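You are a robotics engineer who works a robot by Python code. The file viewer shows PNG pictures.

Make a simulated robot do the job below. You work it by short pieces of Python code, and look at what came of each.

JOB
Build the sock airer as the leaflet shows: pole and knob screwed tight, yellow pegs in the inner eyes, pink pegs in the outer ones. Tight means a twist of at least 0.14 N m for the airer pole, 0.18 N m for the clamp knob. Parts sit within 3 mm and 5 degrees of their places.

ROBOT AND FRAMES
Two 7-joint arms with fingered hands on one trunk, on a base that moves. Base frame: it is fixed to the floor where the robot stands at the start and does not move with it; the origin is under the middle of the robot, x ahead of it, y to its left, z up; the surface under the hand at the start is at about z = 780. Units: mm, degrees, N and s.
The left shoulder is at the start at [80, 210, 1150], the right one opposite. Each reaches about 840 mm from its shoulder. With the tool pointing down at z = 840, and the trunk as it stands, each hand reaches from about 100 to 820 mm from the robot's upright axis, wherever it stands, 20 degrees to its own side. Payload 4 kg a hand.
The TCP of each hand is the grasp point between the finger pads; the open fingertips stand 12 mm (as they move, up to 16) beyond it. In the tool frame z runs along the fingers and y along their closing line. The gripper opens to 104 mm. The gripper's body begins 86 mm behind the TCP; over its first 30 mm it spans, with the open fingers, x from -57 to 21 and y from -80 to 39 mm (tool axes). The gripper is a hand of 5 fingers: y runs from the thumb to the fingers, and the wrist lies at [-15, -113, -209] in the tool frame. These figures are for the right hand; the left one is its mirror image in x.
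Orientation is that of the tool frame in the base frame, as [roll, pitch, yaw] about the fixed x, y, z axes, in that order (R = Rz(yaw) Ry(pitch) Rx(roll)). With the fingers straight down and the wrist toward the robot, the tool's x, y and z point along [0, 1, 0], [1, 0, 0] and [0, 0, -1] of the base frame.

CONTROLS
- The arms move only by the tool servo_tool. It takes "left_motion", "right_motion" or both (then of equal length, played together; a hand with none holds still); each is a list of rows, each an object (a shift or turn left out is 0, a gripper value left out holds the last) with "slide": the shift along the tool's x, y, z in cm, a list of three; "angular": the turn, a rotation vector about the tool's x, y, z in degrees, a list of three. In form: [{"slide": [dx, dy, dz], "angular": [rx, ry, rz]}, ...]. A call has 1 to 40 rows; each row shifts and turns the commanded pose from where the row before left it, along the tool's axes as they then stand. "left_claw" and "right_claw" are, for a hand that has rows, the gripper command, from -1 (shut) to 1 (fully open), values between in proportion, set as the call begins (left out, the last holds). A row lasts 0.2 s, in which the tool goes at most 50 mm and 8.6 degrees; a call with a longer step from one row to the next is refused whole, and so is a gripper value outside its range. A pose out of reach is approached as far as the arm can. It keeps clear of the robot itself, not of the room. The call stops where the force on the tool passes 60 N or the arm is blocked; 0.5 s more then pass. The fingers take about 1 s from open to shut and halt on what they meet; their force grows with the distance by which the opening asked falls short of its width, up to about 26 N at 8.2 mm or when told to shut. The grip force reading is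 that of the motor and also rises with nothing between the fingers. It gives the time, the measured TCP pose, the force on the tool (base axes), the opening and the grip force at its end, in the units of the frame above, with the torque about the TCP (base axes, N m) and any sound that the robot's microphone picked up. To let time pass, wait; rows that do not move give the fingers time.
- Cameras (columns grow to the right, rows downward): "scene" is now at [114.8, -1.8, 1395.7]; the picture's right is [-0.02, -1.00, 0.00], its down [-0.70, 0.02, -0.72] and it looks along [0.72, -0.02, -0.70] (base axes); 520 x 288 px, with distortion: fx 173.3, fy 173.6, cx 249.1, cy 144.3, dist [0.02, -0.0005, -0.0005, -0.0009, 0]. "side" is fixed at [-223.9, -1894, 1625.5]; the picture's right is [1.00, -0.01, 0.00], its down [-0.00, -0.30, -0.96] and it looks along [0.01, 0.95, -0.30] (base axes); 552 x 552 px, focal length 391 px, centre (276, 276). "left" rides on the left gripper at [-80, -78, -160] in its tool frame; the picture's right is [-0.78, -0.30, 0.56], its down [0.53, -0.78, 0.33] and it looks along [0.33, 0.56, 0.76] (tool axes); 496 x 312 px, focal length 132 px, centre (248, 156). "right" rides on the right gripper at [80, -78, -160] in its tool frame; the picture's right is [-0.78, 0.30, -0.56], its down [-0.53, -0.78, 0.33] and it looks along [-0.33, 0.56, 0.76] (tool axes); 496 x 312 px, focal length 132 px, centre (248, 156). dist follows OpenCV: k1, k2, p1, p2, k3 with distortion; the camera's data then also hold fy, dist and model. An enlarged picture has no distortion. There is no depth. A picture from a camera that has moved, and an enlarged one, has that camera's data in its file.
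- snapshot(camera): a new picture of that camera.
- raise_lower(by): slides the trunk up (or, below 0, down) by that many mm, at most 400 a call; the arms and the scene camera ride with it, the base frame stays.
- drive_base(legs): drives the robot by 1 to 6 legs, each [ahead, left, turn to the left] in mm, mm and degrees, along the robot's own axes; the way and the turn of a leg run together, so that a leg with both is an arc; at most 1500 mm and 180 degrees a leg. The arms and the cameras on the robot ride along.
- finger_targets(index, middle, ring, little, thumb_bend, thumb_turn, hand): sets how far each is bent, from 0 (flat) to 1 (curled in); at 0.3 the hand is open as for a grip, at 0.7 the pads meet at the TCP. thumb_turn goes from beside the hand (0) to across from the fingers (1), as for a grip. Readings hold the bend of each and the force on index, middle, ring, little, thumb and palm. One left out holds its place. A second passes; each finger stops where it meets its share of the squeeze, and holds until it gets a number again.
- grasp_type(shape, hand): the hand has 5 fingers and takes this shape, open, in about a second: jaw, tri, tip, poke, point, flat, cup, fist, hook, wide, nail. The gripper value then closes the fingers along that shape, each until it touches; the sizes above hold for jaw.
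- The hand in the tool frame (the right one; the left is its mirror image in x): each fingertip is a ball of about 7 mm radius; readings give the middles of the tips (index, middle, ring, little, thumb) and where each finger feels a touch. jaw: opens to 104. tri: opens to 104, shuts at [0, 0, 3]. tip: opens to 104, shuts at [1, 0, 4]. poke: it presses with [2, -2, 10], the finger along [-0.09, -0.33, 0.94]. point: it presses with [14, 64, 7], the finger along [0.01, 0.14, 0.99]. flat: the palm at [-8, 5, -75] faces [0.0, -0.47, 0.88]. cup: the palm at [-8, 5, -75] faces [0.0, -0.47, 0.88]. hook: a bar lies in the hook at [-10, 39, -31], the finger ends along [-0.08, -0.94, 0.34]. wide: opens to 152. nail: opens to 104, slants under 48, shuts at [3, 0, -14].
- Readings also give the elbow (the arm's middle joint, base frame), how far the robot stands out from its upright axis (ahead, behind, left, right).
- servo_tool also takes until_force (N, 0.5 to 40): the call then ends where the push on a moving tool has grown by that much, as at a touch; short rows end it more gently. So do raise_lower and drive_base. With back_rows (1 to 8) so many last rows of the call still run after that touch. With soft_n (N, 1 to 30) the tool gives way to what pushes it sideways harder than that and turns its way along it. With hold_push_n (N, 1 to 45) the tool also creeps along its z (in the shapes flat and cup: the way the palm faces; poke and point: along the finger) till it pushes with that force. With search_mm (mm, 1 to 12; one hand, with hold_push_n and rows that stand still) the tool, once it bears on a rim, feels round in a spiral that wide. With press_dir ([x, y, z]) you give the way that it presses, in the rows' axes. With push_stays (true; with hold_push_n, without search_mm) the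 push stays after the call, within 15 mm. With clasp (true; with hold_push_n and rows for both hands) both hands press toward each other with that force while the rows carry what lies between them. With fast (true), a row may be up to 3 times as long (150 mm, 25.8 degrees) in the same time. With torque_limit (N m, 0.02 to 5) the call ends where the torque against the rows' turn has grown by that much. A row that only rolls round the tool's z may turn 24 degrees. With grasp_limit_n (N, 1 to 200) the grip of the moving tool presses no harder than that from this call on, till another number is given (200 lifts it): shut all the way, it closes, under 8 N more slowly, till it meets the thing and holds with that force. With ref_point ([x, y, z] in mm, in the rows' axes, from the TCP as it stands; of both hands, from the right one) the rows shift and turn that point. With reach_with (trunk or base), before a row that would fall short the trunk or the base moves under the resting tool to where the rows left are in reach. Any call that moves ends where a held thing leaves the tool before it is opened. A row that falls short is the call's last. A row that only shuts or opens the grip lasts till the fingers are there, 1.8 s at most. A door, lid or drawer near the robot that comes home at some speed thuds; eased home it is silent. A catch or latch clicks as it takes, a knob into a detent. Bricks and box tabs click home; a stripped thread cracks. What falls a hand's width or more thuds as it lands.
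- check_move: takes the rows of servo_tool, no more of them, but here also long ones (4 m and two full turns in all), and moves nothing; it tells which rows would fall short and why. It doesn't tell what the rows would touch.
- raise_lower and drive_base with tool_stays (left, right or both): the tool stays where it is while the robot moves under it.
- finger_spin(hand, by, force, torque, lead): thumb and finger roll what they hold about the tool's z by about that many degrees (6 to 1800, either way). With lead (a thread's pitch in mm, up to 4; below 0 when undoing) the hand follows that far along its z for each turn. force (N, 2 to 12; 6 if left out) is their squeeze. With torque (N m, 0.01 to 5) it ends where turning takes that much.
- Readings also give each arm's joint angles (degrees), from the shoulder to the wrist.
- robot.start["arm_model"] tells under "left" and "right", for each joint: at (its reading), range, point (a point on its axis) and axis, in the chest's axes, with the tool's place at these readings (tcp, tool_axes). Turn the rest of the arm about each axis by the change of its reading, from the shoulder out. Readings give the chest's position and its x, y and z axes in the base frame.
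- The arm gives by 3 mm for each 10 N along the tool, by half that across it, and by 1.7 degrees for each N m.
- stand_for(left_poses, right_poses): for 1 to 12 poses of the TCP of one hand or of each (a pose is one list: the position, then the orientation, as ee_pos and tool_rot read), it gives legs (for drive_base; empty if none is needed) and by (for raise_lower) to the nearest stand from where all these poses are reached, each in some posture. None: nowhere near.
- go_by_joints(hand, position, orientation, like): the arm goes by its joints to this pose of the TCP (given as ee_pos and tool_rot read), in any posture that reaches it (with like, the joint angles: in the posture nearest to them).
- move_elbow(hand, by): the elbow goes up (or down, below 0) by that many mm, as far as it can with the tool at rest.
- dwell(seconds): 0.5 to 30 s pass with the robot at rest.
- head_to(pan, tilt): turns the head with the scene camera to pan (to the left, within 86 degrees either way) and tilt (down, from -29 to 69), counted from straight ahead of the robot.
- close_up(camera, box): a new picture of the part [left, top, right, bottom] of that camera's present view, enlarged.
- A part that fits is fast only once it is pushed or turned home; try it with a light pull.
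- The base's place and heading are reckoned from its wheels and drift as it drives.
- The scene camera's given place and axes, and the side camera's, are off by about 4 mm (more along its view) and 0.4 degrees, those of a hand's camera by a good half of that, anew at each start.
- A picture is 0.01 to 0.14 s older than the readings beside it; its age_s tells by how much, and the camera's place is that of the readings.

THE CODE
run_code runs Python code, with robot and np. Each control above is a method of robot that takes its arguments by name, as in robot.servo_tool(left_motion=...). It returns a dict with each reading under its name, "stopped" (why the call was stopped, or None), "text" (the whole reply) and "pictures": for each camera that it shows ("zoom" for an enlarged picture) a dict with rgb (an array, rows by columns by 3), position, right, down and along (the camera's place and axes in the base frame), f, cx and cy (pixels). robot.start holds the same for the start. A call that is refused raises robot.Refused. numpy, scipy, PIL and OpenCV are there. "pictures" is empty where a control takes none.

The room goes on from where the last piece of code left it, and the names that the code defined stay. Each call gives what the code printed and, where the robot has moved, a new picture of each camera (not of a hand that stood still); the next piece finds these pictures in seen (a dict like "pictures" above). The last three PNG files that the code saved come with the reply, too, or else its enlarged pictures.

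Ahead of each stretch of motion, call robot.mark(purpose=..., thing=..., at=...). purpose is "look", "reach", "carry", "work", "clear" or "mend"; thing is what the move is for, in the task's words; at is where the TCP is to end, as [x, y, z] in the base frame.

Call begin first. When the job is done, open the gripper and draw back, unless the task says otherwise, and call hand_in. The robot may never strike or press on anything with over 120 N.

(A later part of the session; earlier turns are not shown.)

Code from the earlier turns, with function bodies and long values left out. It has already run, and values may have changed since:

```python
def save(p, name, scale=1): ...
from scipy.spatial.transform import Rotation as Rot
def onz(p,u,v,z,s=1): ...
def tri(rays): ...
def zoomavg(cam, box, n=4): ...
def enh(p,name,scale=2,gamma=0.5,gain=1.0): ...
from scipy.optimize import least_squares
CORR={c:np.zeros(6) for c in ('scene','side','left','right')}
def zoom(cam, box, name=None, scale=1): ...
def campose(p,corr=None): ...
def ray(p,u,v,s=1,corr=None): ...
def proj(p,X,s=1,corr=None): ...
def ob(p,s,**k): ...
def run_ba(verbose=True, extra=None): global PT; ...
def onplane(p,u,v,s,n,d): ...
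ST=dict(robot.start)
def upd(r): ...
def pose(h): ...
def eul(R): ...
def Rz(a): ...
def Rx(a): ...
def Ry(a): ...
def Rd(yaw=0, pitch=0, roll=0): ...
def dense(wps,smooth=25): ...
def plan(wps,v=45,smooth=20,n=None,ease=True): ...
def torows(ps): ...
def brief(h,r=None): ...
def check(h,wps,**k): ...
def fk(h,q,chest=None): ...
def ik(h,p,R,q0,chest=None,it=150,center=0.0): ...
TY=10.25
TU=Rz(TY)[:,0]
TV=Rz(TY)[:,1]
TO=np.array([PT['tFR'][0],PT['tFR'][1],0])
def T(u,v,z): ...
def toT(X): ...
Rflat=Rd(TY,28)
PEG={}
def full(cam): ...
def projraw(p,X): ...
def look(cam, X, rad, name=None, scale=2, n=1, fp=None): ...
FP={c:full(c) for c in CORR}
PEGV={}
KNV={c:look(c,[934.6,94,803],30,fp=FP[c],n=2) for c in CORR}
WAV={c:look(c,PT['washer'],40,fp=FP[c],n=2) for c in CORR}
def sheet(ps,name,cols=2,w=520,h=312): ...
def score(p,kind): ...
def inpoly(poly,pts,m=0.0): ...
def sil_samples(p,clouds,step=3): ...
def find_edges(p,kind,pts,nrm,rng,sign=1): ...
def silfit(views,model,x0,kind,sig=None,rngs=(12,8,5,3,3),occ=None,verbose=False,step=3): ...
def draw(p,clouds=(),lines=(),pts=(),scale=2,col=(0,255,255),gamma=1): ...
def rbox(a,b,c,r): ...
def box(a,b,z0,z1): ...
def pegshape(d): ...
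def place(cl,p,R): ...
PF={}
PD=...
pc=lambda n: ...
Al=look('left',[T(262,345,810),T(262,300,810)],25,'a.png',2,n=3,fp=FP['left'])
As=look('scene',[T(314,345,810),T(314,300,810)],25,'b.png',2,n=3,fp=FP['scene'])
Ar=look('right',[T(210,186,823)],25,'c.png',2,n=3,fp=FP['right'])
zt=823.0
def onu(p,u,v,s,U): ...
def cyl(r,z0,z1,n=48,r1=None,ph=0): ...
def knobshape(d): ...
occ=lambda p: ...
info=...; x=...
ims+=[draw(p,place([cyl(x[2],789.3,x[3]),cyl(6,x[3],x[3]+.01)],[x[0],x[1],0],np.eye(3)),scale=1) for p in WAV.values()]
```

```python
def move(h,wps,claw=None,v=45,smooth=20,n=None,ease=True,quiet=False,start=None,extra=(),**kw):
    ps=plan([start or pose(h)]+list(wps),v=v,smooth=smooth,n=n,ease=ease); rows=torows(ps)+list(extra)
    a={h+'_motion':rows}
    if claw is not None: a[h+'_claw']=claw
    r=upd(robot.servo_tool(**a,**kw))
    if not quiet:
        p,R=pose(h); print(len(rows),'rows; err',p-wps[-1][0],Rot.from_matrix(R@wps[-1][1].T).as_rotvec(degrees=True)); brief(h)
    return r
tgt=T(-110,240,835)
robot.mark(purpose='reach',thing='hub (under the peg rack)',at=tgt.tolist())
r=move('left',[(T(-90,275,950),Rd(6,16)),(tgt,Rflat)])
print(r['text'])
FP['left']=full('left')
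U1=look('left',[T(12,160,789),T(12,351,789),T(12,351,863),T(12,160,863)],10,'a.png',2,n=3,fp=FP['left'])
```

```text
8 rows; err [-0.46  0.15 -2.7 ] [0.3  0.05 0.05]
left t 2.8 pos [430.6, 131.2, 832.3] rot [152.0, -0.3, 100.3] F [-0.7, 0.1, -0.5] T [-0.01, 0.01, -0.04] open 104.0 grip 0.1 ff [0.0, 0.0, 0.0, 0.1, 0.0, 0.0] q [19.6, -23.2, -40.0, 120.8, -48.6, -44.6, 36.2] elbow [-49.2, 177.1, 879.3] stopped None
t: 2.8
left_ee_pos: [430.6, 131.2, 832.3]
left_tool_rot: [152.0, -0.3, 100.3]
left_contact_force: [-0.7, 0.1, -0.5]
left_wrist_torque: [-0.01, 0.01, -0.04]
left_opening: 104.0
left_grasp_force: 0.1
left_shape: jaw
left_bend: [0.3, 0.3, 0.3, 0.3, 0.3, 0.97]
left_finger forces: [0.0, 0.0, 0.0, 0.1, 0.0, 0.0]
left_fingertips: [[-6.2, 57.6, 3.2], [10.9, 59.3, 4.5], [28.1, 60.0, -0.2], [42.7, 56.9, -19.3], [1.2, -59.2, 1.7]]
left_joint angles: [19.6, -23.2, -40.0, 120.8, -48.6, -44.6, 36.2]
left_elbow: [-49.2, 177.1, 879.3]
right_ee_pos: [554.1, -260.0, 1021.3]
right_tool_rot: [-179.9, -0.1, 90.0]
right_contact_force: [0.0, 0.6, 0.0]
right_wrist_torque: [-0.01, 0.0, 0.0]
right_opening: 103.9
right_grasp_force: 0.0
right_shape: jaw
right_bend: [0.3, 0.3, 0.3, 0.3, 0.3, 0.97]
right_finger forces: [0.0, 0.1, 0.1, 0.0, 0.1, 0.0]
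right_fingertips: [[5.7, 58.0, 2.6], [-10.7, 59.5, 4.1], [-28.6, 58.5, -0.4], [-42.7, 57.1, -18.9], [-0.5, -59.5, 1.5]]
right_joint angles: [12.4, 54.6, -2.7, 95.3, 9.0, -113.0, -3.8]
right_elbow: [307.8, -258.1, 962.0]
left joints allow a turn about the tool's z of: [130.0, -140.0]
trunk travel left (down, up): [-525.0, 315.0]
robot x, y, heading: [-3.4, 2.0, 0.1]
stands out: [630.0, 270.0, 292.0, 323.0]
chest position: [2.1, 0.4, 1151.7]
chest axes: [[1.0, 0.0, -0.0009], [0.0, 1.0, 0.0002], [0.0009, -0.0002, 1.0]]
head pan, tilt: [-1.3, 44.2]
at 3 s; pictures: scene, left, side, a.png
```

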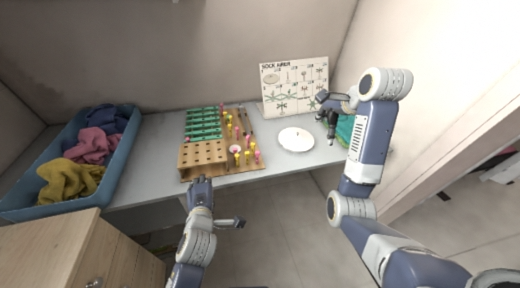

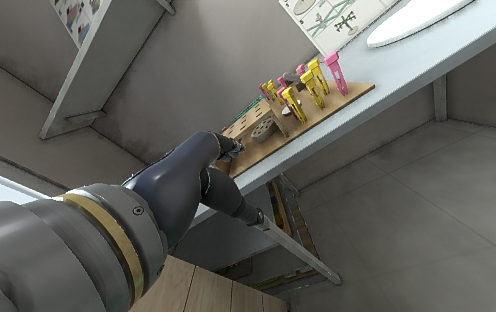

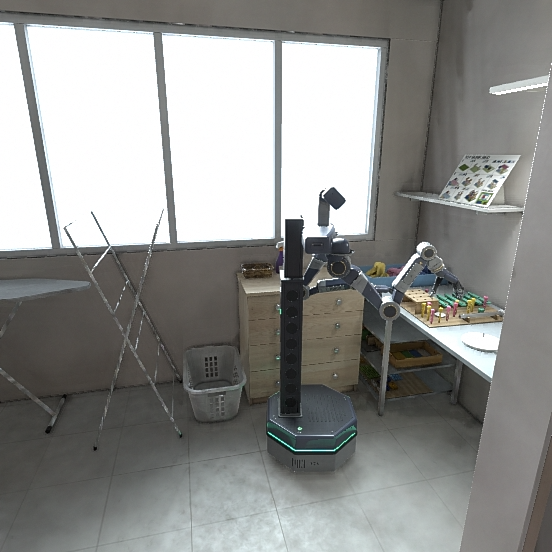

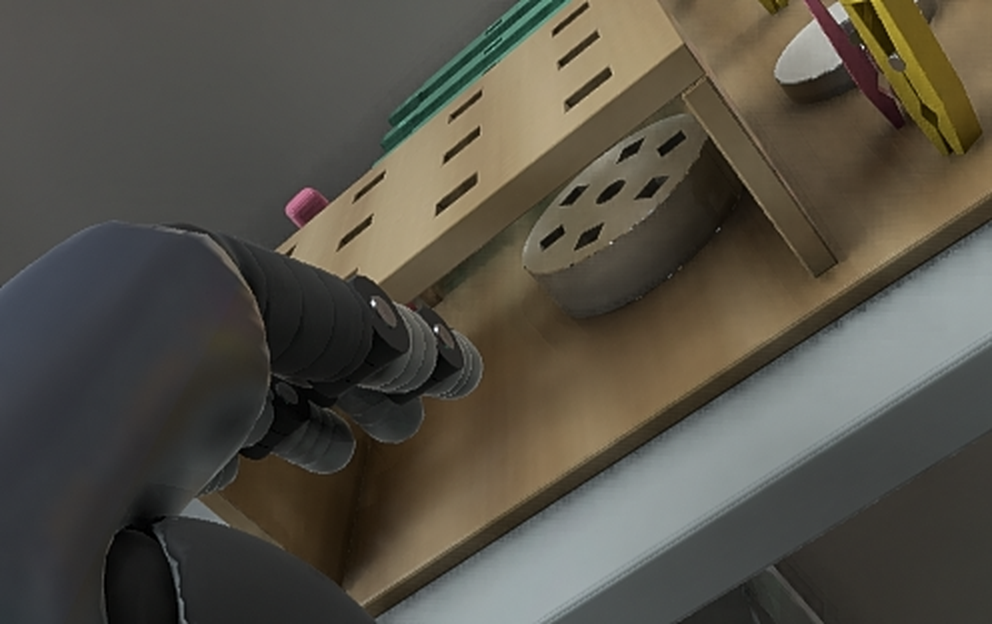

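```python
Hh=look('left',[T(95,205,800)],55,'a.png',2,n=4,fp=FP['left'])
im=draw(U1,pc('Y1')+pc('P2'),lines=[[PT['rFL'],PT['rFR'],PT['rBR']],[T(0,351,789.3),T(0,0,789.3)]],pts=[PT[k] for k in PT if k[0]=='h']); im.save('b.png')
for z in (809,811,813,815): print(z,toT(onz(U1,610,191,z,2)))
print('front-bottom',toT(onz(U1,690,262,789.3,2)))
print('rack underside',onu(U1,682,96,2,11.5),onu(U1,815,277,2,11.5), onu(U1,836,262,2,11.5))
```

```text
809 [107.28 209.64 809.  ]
811 [101.5 208.8 811. ]
813 [ 95.73 207.96 813.  ]
815 [ 89.96 207.12 815.  ]
front-bottom [ 62.86 197.25 789.3 ]
rack underside [ 11.5  167.77 850.66] [ 11.5  167.09 787.93] [ 11.5  160.52 788.2 ]
at 3 s; pictures: a.png, b.png
```

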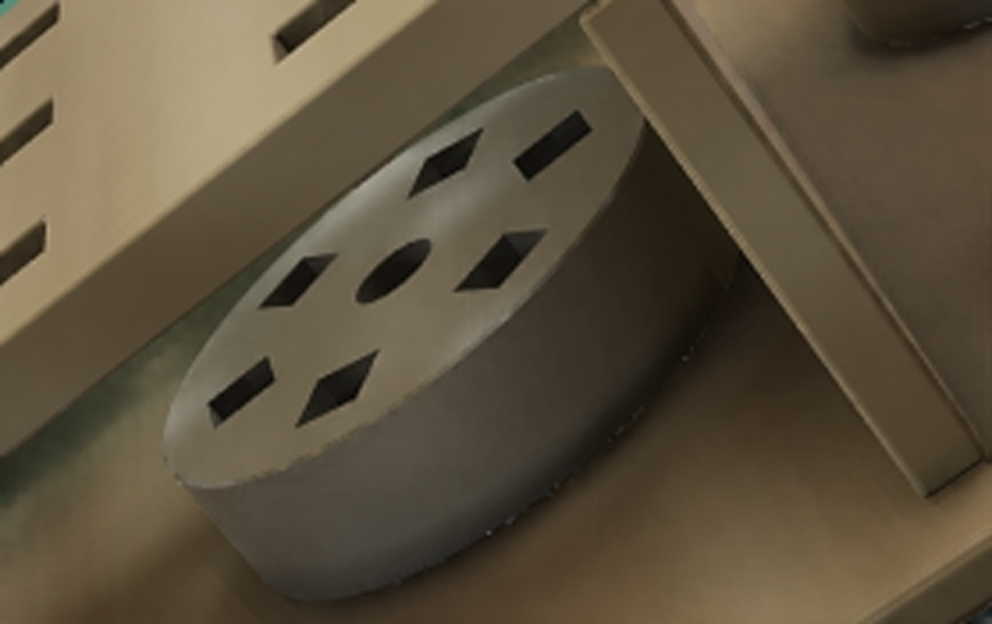

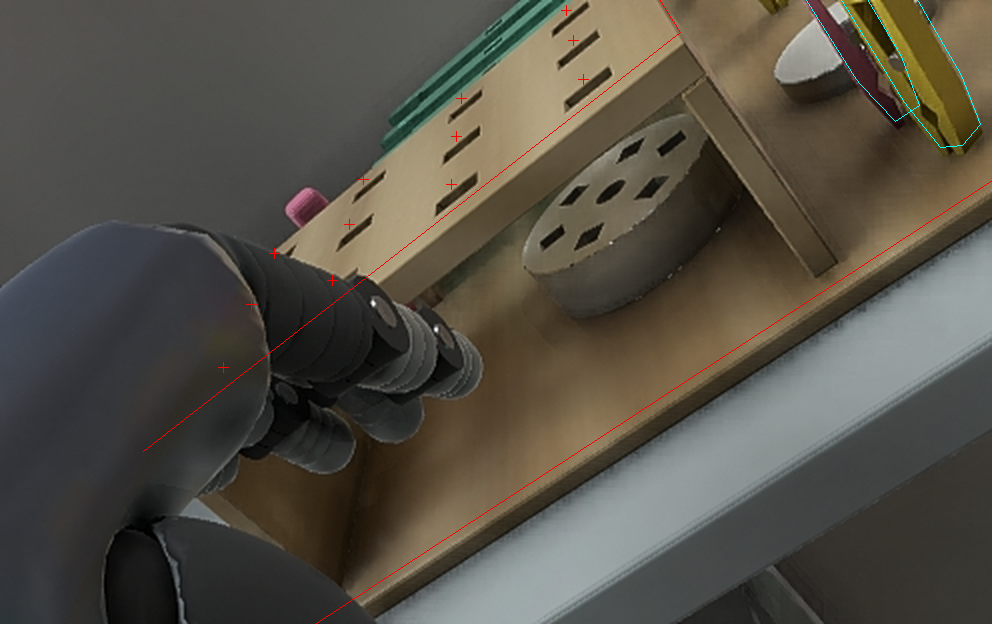

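```python
ob(U1,2,h14=(588,89),h24=(578,49),h34=(571,19),h13=(456,194),h23=(461,145),h33=(465,106),h22=(355,232),h32=(369,186),rFR=(684,42))
U2=look('left',[PT['tFR']],25,'a.png',2,n=2,fp=FP['left'])
U3=look('left',[PT['stud']],25,'b.png',2,n=2,fp=FP['left'])
run_ba()
print(PT['h11'],PT['i1'],PT['stud'])
```

```text
scene [-0.79  1.82  5.9  -0.27  0.16  0.01] +- [1.5  1.29 1.76 0.08 0.09 0.07]
side [-1.83  4.24 -0.56  0.02  0.33  0.12] +- [2.38 2.43 3.98 0.07 0.07 0.07]
left [ 2.17 -1.3   1.26 -0.07  0.05  0.03] +- [1.19 1.16 1.26 0.1  0.09 0.07]
right [-0.63 -1.29  0.17 -0.05  0.09  0.27] +- [1.2  1.03 1.06 0.07 0.1  0.08]
rms px 0.4682876253674043 [('h34', 'left', np.float64(0.9)), ('i3', 'left', np.float64(0.9)), ('tFR', 'scene', np.float64(1.0)), ('tFR', 'left', np.float64(1.0)), ('tFR', 'right', np.float64(2.2))]
sd stud [0.94 1.3  1.14]
[560.7  239.98 859.96] [745.39 203.3  819.56] [ 761.5  -258.54  829.62]
at 3 s; pictures: a.png, b.png
```

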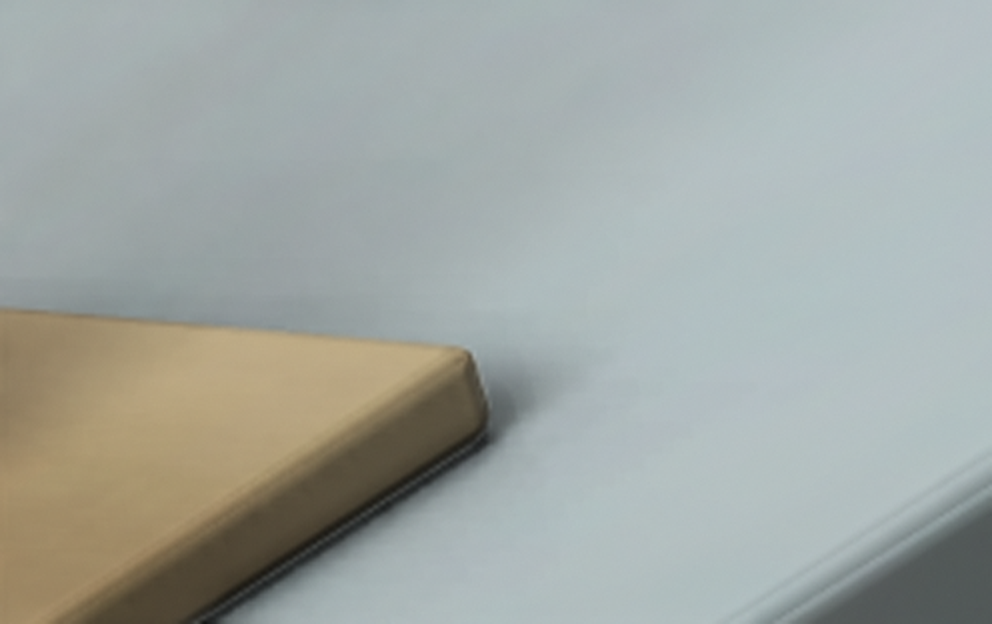

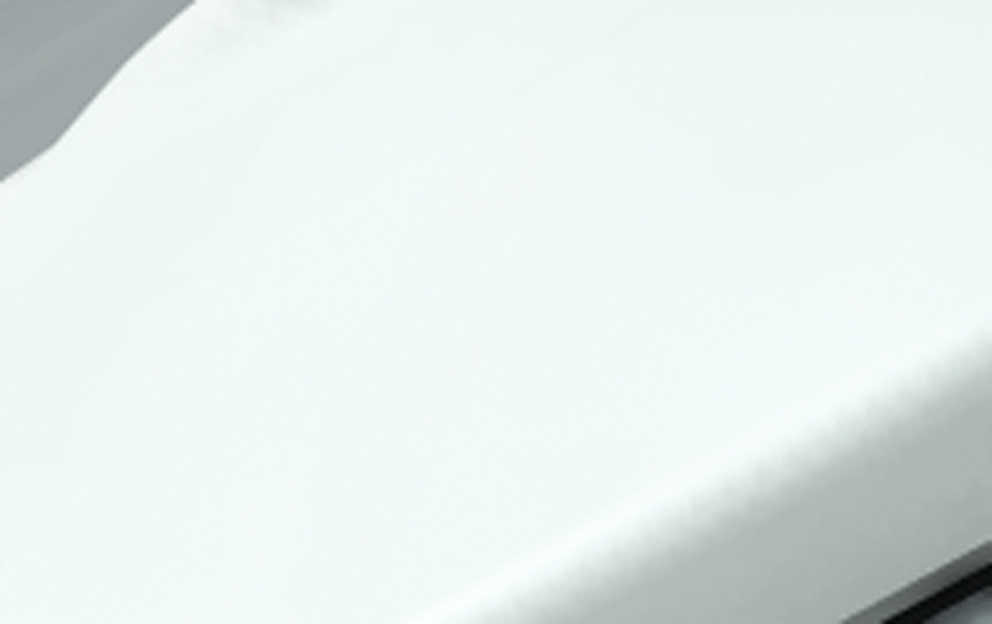

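```python
def settray():
    global TY,TU,TV,TO
    d=PT['i6']+PT['o6']+PT['i5']+PT['o5']-PT['i1']-PT['o1']-PT['i2']-PT['o2']; TY=np.degrees(np.arctan2(d[1],d[0])); TU=Rz(TY)[:,0]; TV=Rz(TY)[:,1]
    TO=PT['o1']-210*TU-186*TV; TO[2]=0
settray(); print(TY,TO)
ZT=786.0
for n in PEG:
    PF[n],info=silfit(list(PEGV[n].values()),lambda x: place(pegshape(PD),x[:3],Rz(x[3])),PF[n]+[2,0,-3.4,0],n[0],sig=[3,3,3,40],rngs=(8,5,3,3)); print(n,toT(PF[n][:3]),round(PF[n][3]-TY,1),round(info['med'],2))
# hub: rim points on top and bottom
top=[(165,460),(178,385),(232,305),(330,203),(450,113),(540,76),(595,66),(645,125),(612,200),(520,305),(400,402),(290,465),(215,488)]
bot=[(310,602),(400,583),(500,528),(600,447),(690,352),(735,275)]
def hubres(x):
    r=[np.linalg.norm(onz(Hh,*uv,x[3],2)[:2]-x[:2])-x[2] for uv in top]+[np.linalg.norm(onz(Hh,*uv,ZT,2)[:2]-x[:2])-x[2] for uv in bot]
    return r
s=least_squares(hubres,[*T(95,208,0)[:2],36,810]); HB=s.x; print('hub',HB,toT([*HB[:2],HB[3]]),np.array(s.fun))
c=onz(Hh,393,270,HB[3],2); print('bore',toT(c))
for q in ([(207,407),(269,355),(276,379),(220,427)],[(296,427),(322,381),(379,350),(358,397)],[(454,293),(507,234),(548,228),(501,286)],[(513,160),(579,110),(593,129),(529,181)]):
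    X=np.array([onz(Hh,*uv,HB[3],2) for uv in q]); d=X.mean(0)-c; print('socket r',np.linalg.norm(d),'ang',np.degrees(np.arctan2(d[1],d[0])),'sides',np.linalg.norm(X-np.roll(X,1,0),axis=1))
print('bore dia',np.linalg.norm(onz(Hh,357,298,HB[3],2)-onz(Hh,430,241,HB[3],2)))
print('rack underside',onu(U1,682,96,2,11.5),onu(U1,815,277,2,11.5), toT(PT['rFR']))
r=upd(robot.grasp_type(shape='flat',hand='left')); print(r['left_fingertips'],r['left_bend']); brief('left')
p,R=pose('left'); print([toT(p+R@t) for t in r['left_fingertips']])
H1=look('side',[p+R@[0,113,-12],p+R@[15,-113,-209]],40,'a.png',1.8)
H2=look('right',[p+R@[0,113,-12],p+R@[15,-113,-209]],40,'b.png',2)
H3=look('scene',[p+R@[0,113,-12],p+R@[15,-113,-209]],40,'c.png',2)
```

```text
10.08397315217908 [583.33 -85.54   0.  ]
Y1 [ 28.5  116.76 866.04] 32.2 0.53
Y2 [ 33.87  74.1  865.91] 84.9 0.57
P1 [ 27.98  31.56 865.94] 72.8 0.56
P2 [ 63.39 121.01 866.05] 86.1 0.49
Y3 [ 79.56  40.06 865.76] 53.1 0.51
P3 [131.96  51.11 865.76] 140.4 0.52
P4 [200.53  91.7  865.66] 5.3 0.52
Y4 [229.85 121.84 865.65] 68.1 0.53
Y5 [298.41 110.72 865.49] -22.9 0.51
Y6 [339.69 133.98 865.39] 73.3 0.51
P5 [424.86 145.52 865.41] 148.5 0.72
P6 [168.65 319.22 865.61] 26.0 0.43
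hub [653.73 139.95  40.46 807.52] [108.8  209.68 807.52] [-0.87 -0.62 -0.4   0.88  1.79 -0.76 -1.22 -0.45  0.61  0.41  0.06  0.11  0.3   0.05  0.52  0.16 -0.67 -0.03  0.14]
bore [108.87 209.62 807.52]
socket r 25.73145906355647 ang 106.4395113748735 sides [ 9.91 11.03  9.58  9.81]
socket r 26.457049562609637 ang 165.19115562168832 sides [10.52  9.26  9.48 10.  ]
socket r 26.44960095328912 ang -136.27496183025596 sides [10.04 10.67  8.83 10.38]
socket r 26.152047225787044 ang -77.08343116601453 sides [10.58 10.58  9.37 10.26]
bore dia 12.166802269836351
rack underside [ 11.5  167.16 849.84] [ 11.5  166.76 787.4 ] [ 11.94 159.38 859.77]
[[-10.5, 94.7, -21.8], [10.7, 101.3, -15.1], [32.2, 90.4, -17.2], [52.6, 69.5, -30.4], [-47.6, 51.9, -43.6]] [0.01, 0.04, 0.06, 0.08, 0.34, 0.19]
left t 3.7 pos [430.5, 131.2, 832.1] rot [151.9, -0.3, 100.4] F [0.2, -0.5, -0.1] T [0.0, 0.03, -0.02] open 0.0 grip 0.1 ff [0.1, 0.1, 0.0, 0.0, 0.1, 0.0] q [19.7, -23.2, -40.1, 120.8, -48.6, -44.6, 36.3] elbow [-49.2, 177.1, 879.3] stopped None
[array([-39.19, 229.72, 895.88]), array([-30.33, 250.99, 893.19]), array([-41.05, 272.44, 890.02]), array([-65.82, 292.7 , 891.93]), array([-87.01, 192.36, 894.76])]
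at 4 s; pictures: scene, left, side, a.png, b.png, c.png
```

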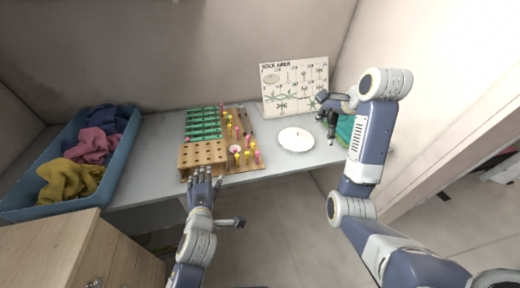

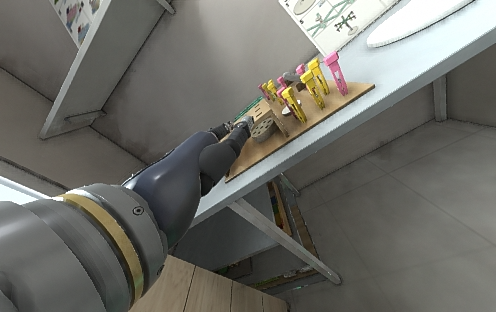

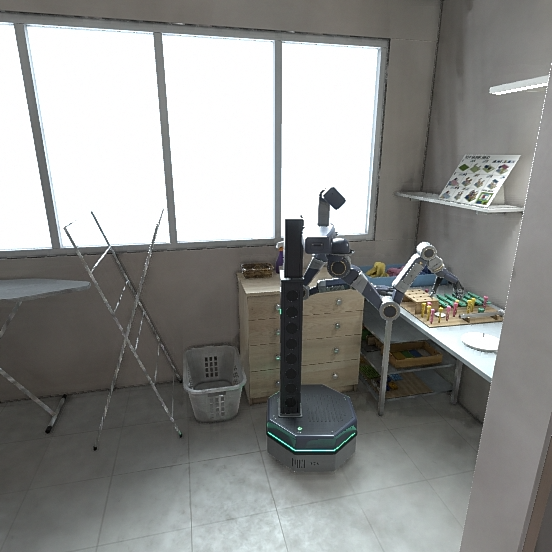

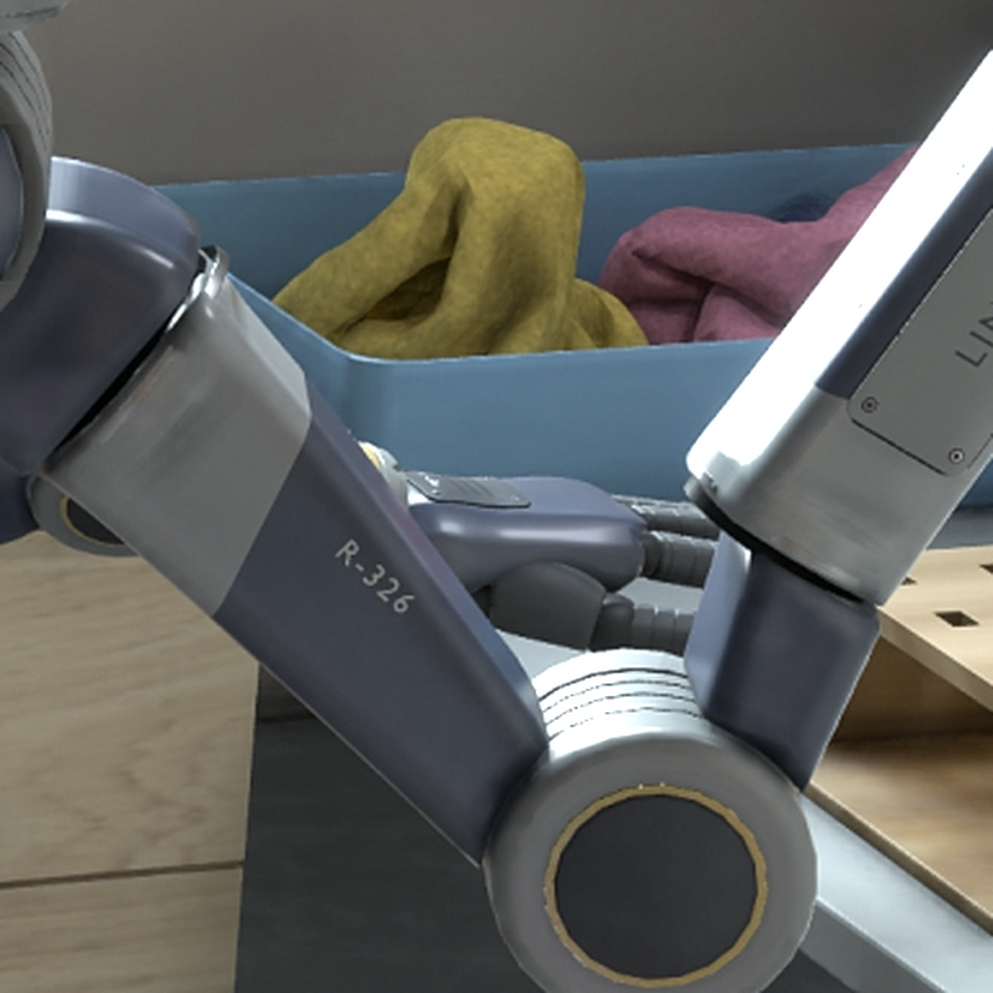

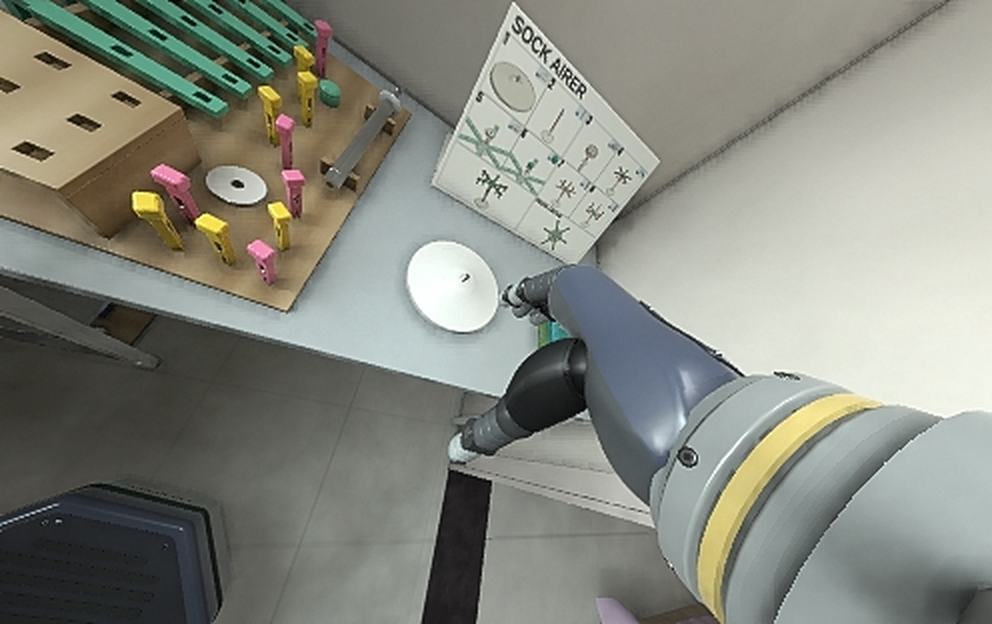

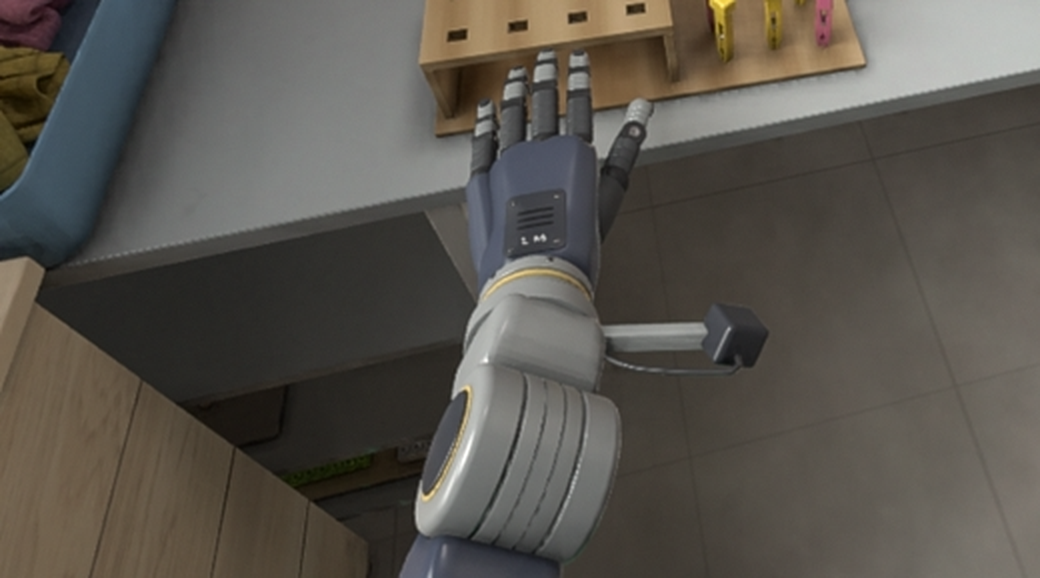

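```python
def onv(p,u,v,s,V): return toT(onplane(p,u,v,s,TV,V+TO@TV))
for nm,uv,V in (('index centre',(680,558),230),('index root',(645,555),230),('back top far',(570,480),262),('back top far2',(600,490),262),('back near',(560,515),232),('back near2',(450,512),232),('plate',(470,490),250),('flange top',(370,445),255),('thumb bottom',(560,642),215),('thumb root bottom',(500,625),225),('palm bottom',(610,590),228),('palm bottom',(480,588),232)):
    print(nm,onv(H1,*uv,1.8,V))
p,R=pose('left')
im=draw(H3,pts=[p+R@t for t in ST['left_fingertips']]); im.save('a.png')
H4=look('scene',[p+R@t for t in ST['left_fingertips']],25,n=2); draw(H4,pts=[p+R@t for t in ST['left_fingertips']]).save('b.png')
H5=look('left',[p+R@t for t in ST['left_fingertips']],25,n=2); draw(H5,pts=[p+R@t for t in ST['left_fingertips']],gamma=.7).save('c.png')
```

```text
index centre [-104.05  230.    909.79]
index root [-117.61  230.    911.83]
back top far [-132.28  262.    930.24]
back top far2 [-120.33  262.    925.69]
back near [-150.41  232.    928.29]
back near2 [-192.24  232.    932.15]
plate [-176.43  250.    933.31]
flange top [-213.37  255.    950.82]
thumb bottom [-155.01  215.    887.06]
thumb root bottom [-173.27  225.    891.13]
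palm bottom [-130.89  228.    900.28]
palm bottom [-178.53  232.    902.89]
at 4 s; pictures: a.png, b.png, c.png
```

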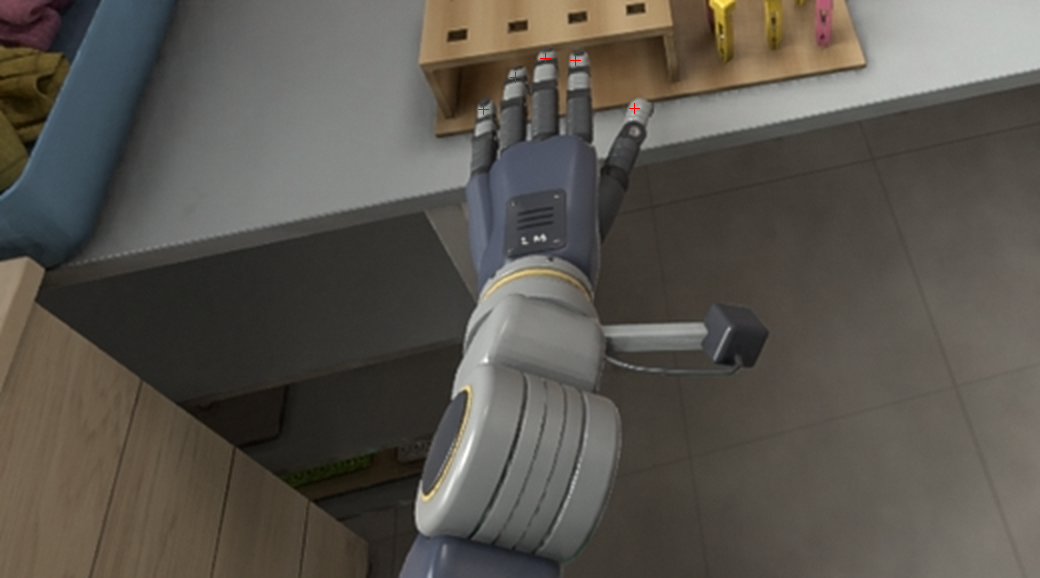

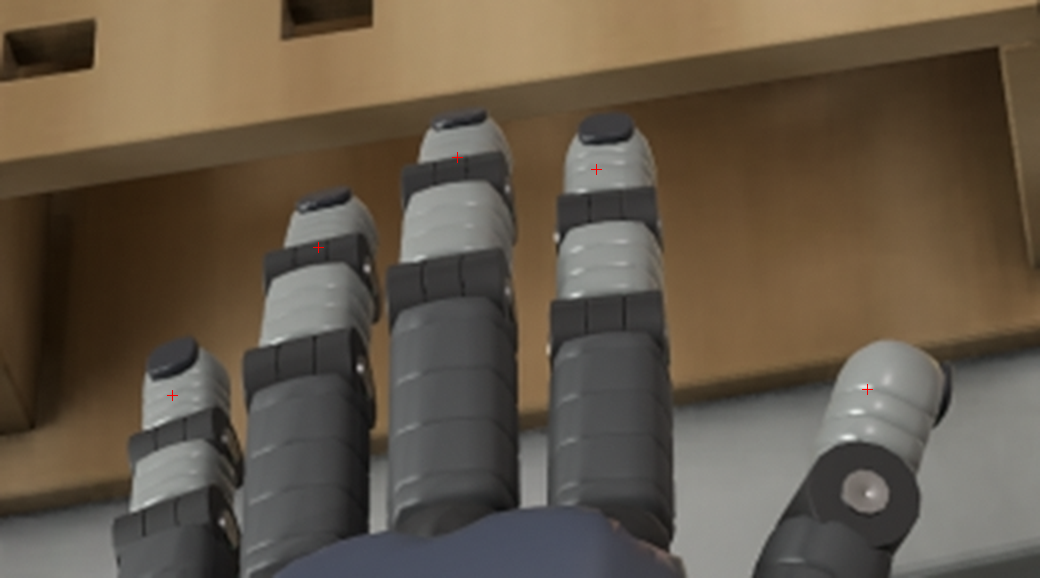

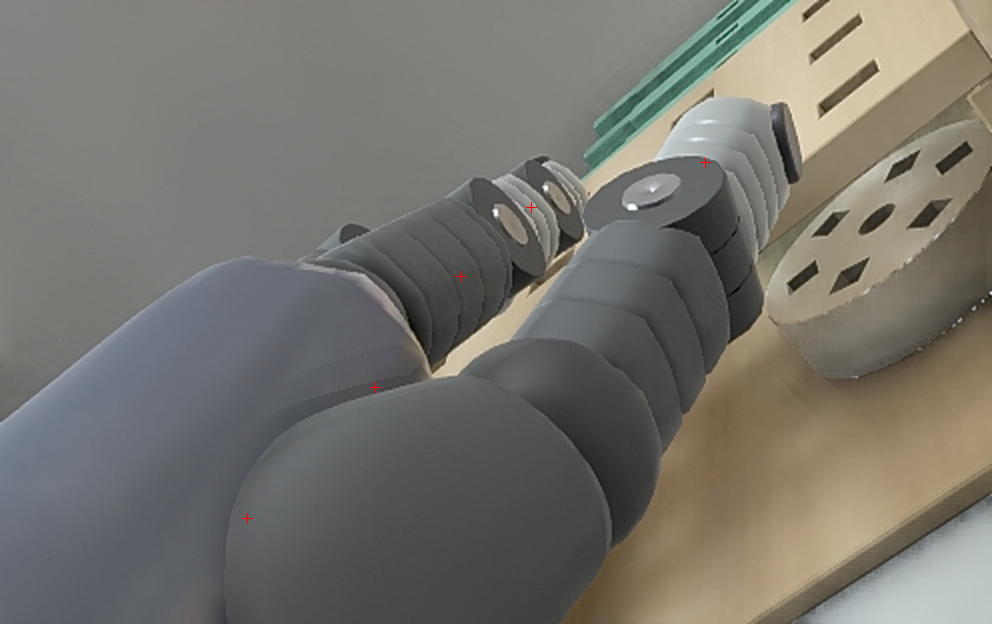

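```python
p,R=pose('left'); tips=[p+R@t for t in ST['left_fingertips']]
ANCH=[]  # picture, point, pixel, direction, sigma (px)
for X,u in zip(tips,(611,466,331,187,888)): ANCH.append((H4,X,np.array([u,0])/2,np.array([1,0]),2.0))
ANCH.append((H4,tips[4],np.array([0,390])/2,np.array([0,1]),4.0))
ANCH.append((H5,tips[4],np.array([727,0])/2,np.array([1,0]),4.0)); ANCH.append((H5,tips[4],np.array([0,157])/2,np.array([0,1]),6.0))
anch=lambda X,ix,corr: np.array([(proj(p,P,1,corr)-uv)@d/s for p,P,uv,d,s in ANCH])
print(anch(0,0,CORR))
old=PT['o1'].copy()
run_ba(extra=anch); print(anch(0,0,CORR)); print('shift',PT['o1']-old); settray(); print(TY,TO)
s=least_squares(hubres,HB); HB=s.x; print('hub',toT([*HB[:2],HB[3]]),HB[2])
Rf=Rd(TY,33); tipI=np.array(ST['left_fingertips'][0])
tgt=T(-5,222,822)-Rf@tipI
robot.mark(purpose='reach',thing='hub (under the peg rack)',at=tgt.tolist())
r=move('left',[(tgt-22*TU+[0,0,8],Rf),(tgt,Rf)],v=25,smooth=10)
p,R=pose('left'); print([toT(p+R@t) for t in ST['left_fingertips']])
H1=look('side',[p+R@[0,113,-12],p+R@[15,-113,-209]],40,'a.png',1.8)
H5=look('left',[T(12,160,786),T(12,300,786),T(12,300,860),T(12,160,860)],15,'b.png',2,n=2)
```

```text
[-3.58 -2.04 -3.   -3.47 -4.92  0.   -2.6   0.5 ]
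scene [-2.58  1.6   5.42 -0.28  0.16  0.04] +- [1.19 1.08 1.51 0.08 0.09 0.07]
side [-2.02  4.42  0.05  0.06  0.32  0.13] +- [2.39 2.45 3.89 0.07 0.07 0.07]
left [ 0.52 -0.61  1.46 -0.08  0.03  0.07] +- [0.59 0.66 1.19 0.09 0.09 0.06]
right [-1.5  -2.19 -0.62 -0.05  0.05  0.29] +- [1.06 0.87 0.88 0.07 0.1  0.08]
rms px 0.4740841341667731 [('h34', 'left', np.float64(0.9)), ('i3', 'left', np.float64(0.9)), ('tFR', 'scene', np.float64(1.0)), ('tFR', 'left', np.float64(1.0)), ('tFR', 'right', np.float64(2.2))]
sd stud [0.87 0.88 0.92]
[-0.38  1.16  0.28 -0.02 -1.61  0.09 -0.93 -0.03]
shift [-0.01  1.81  0.36]
10.06520606272093 [583.25 -83.67   0.  ]
hub [109.34 209.82 807.58] 40.57284109114139
5 rows; err [-0.49 -1.57  1.46] [-0.23  0.16  0.03]
left t 5.3 pos [470.7, 131.0, 753.6] rot [147.2, 0.2, 100.1] F [0.4, 0.2, -0.2] T [0.0, 0.01, -0.01] open 0.0 grip 0.0 ff [0.0, 0.0, 0.0, 0.0, 0.0, 0.1] q [26.2, -20.6, -38.7, 100.7, -66.4, -25.8, 58.8] elbow [-33.4, 168.8, 872.1] stopped None
[array([ -6.02, 219.83, 825.91]), array([  5.67, 241.64, 827.06]), array([ -5.16, 263.64, 827.16]), array([-29.61, 286.9 , 822.16]), array([-51.39, 190.8 , 823.52])]
at 5 s; pictures: scene, left, side, a.png, b.png
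```

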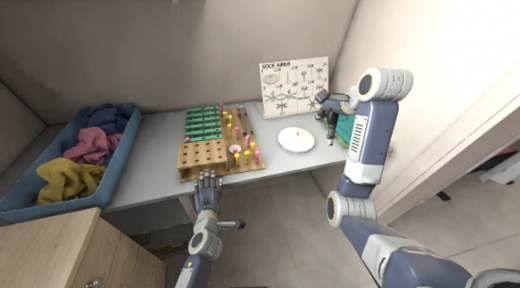

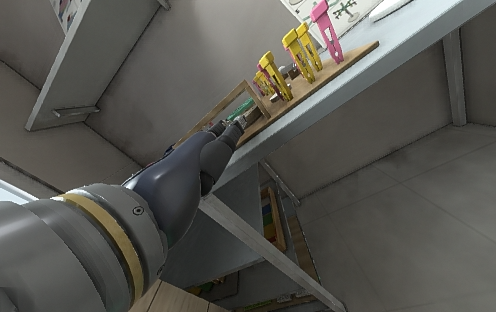

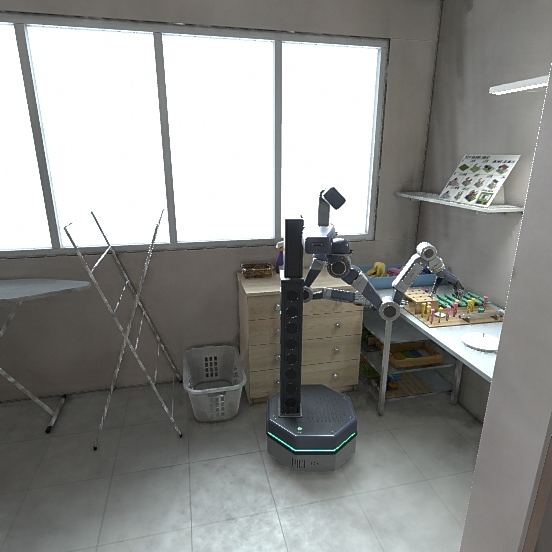

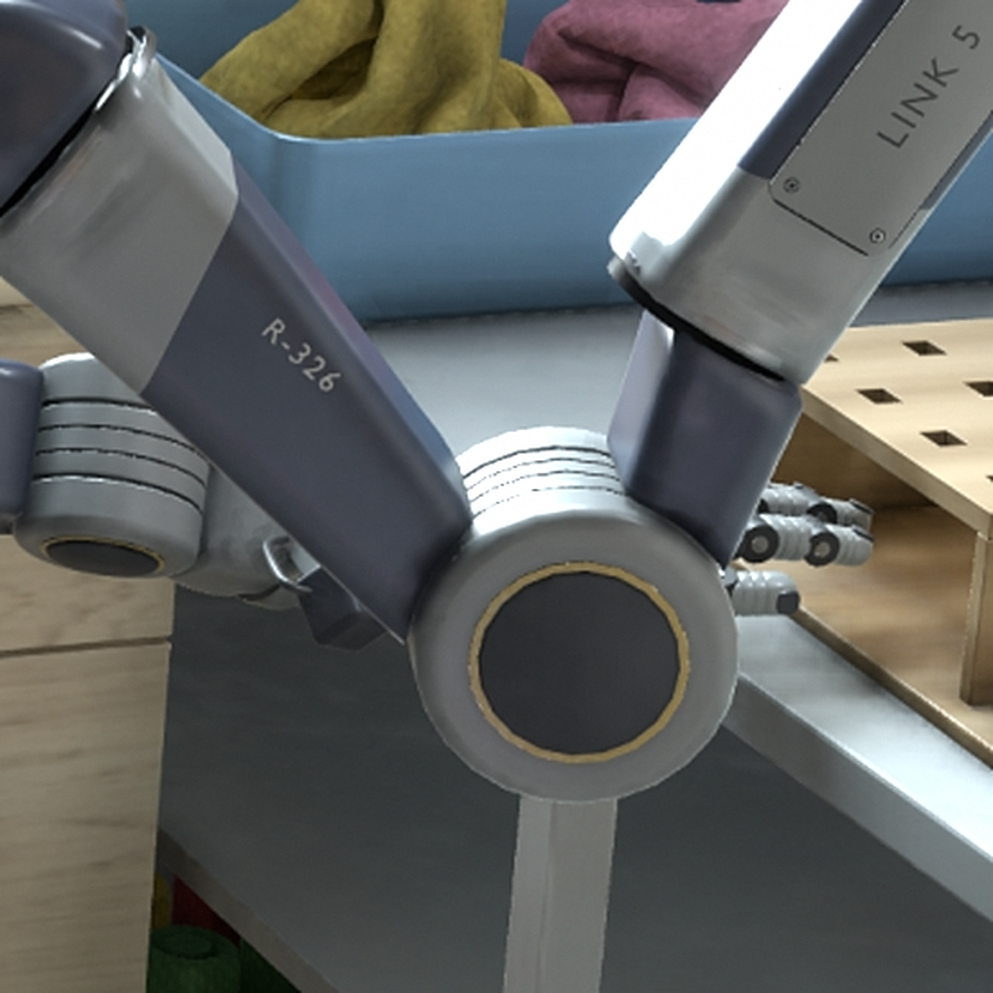

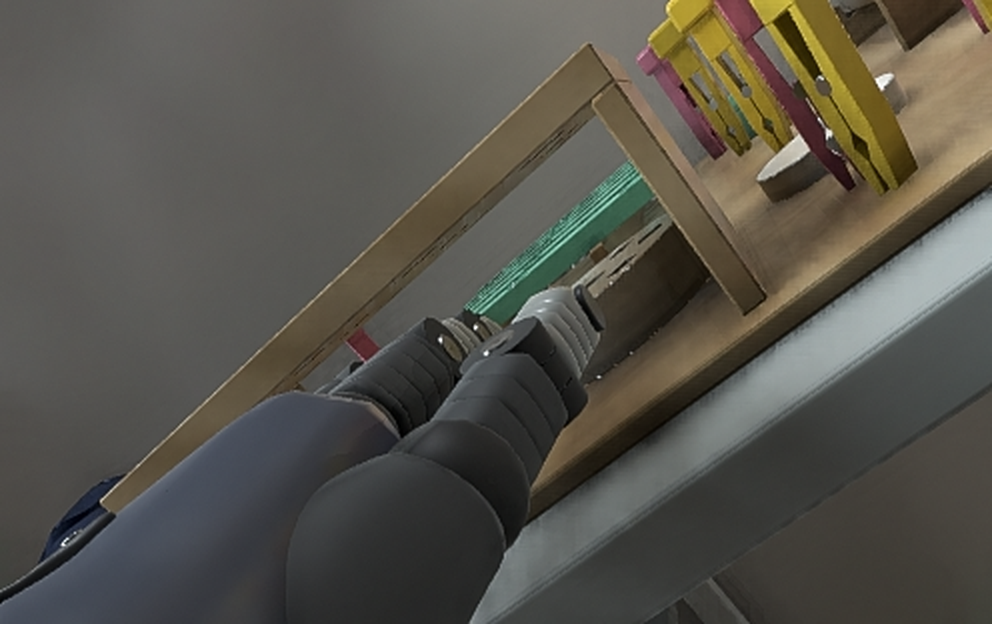

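```python
print(ST['left_fingertips'],ST['left_bend'])
p,R=pose('left'); tips=[p+R@t for t in ST['left_fingertips']]
H6=look('scene',tips,20,n=2); draw(H6,pts=tips).save('a.png')
H7=look('side',tips[:2]+tips[4:],20,n=2); draw(H7,pts=tips,scale=1.8).save('b.png')
H8=look('left',tips[4],18,n=2); draw(H8,pts=tips,gamma=.7).save('c.png')
```

```text
[[-11.5, 95.7, -24.3], [10.3, 106.2, -19.0], [32.3, 97.2, -25.0], [55.6, 74.0, -34.1], [-40.5, 56.2, -46.8]] [0.0, 0.0, 0.0, 0.02, 0.7, 0.0]
at 5 s; pictures: a.png, b.png, c.png
```

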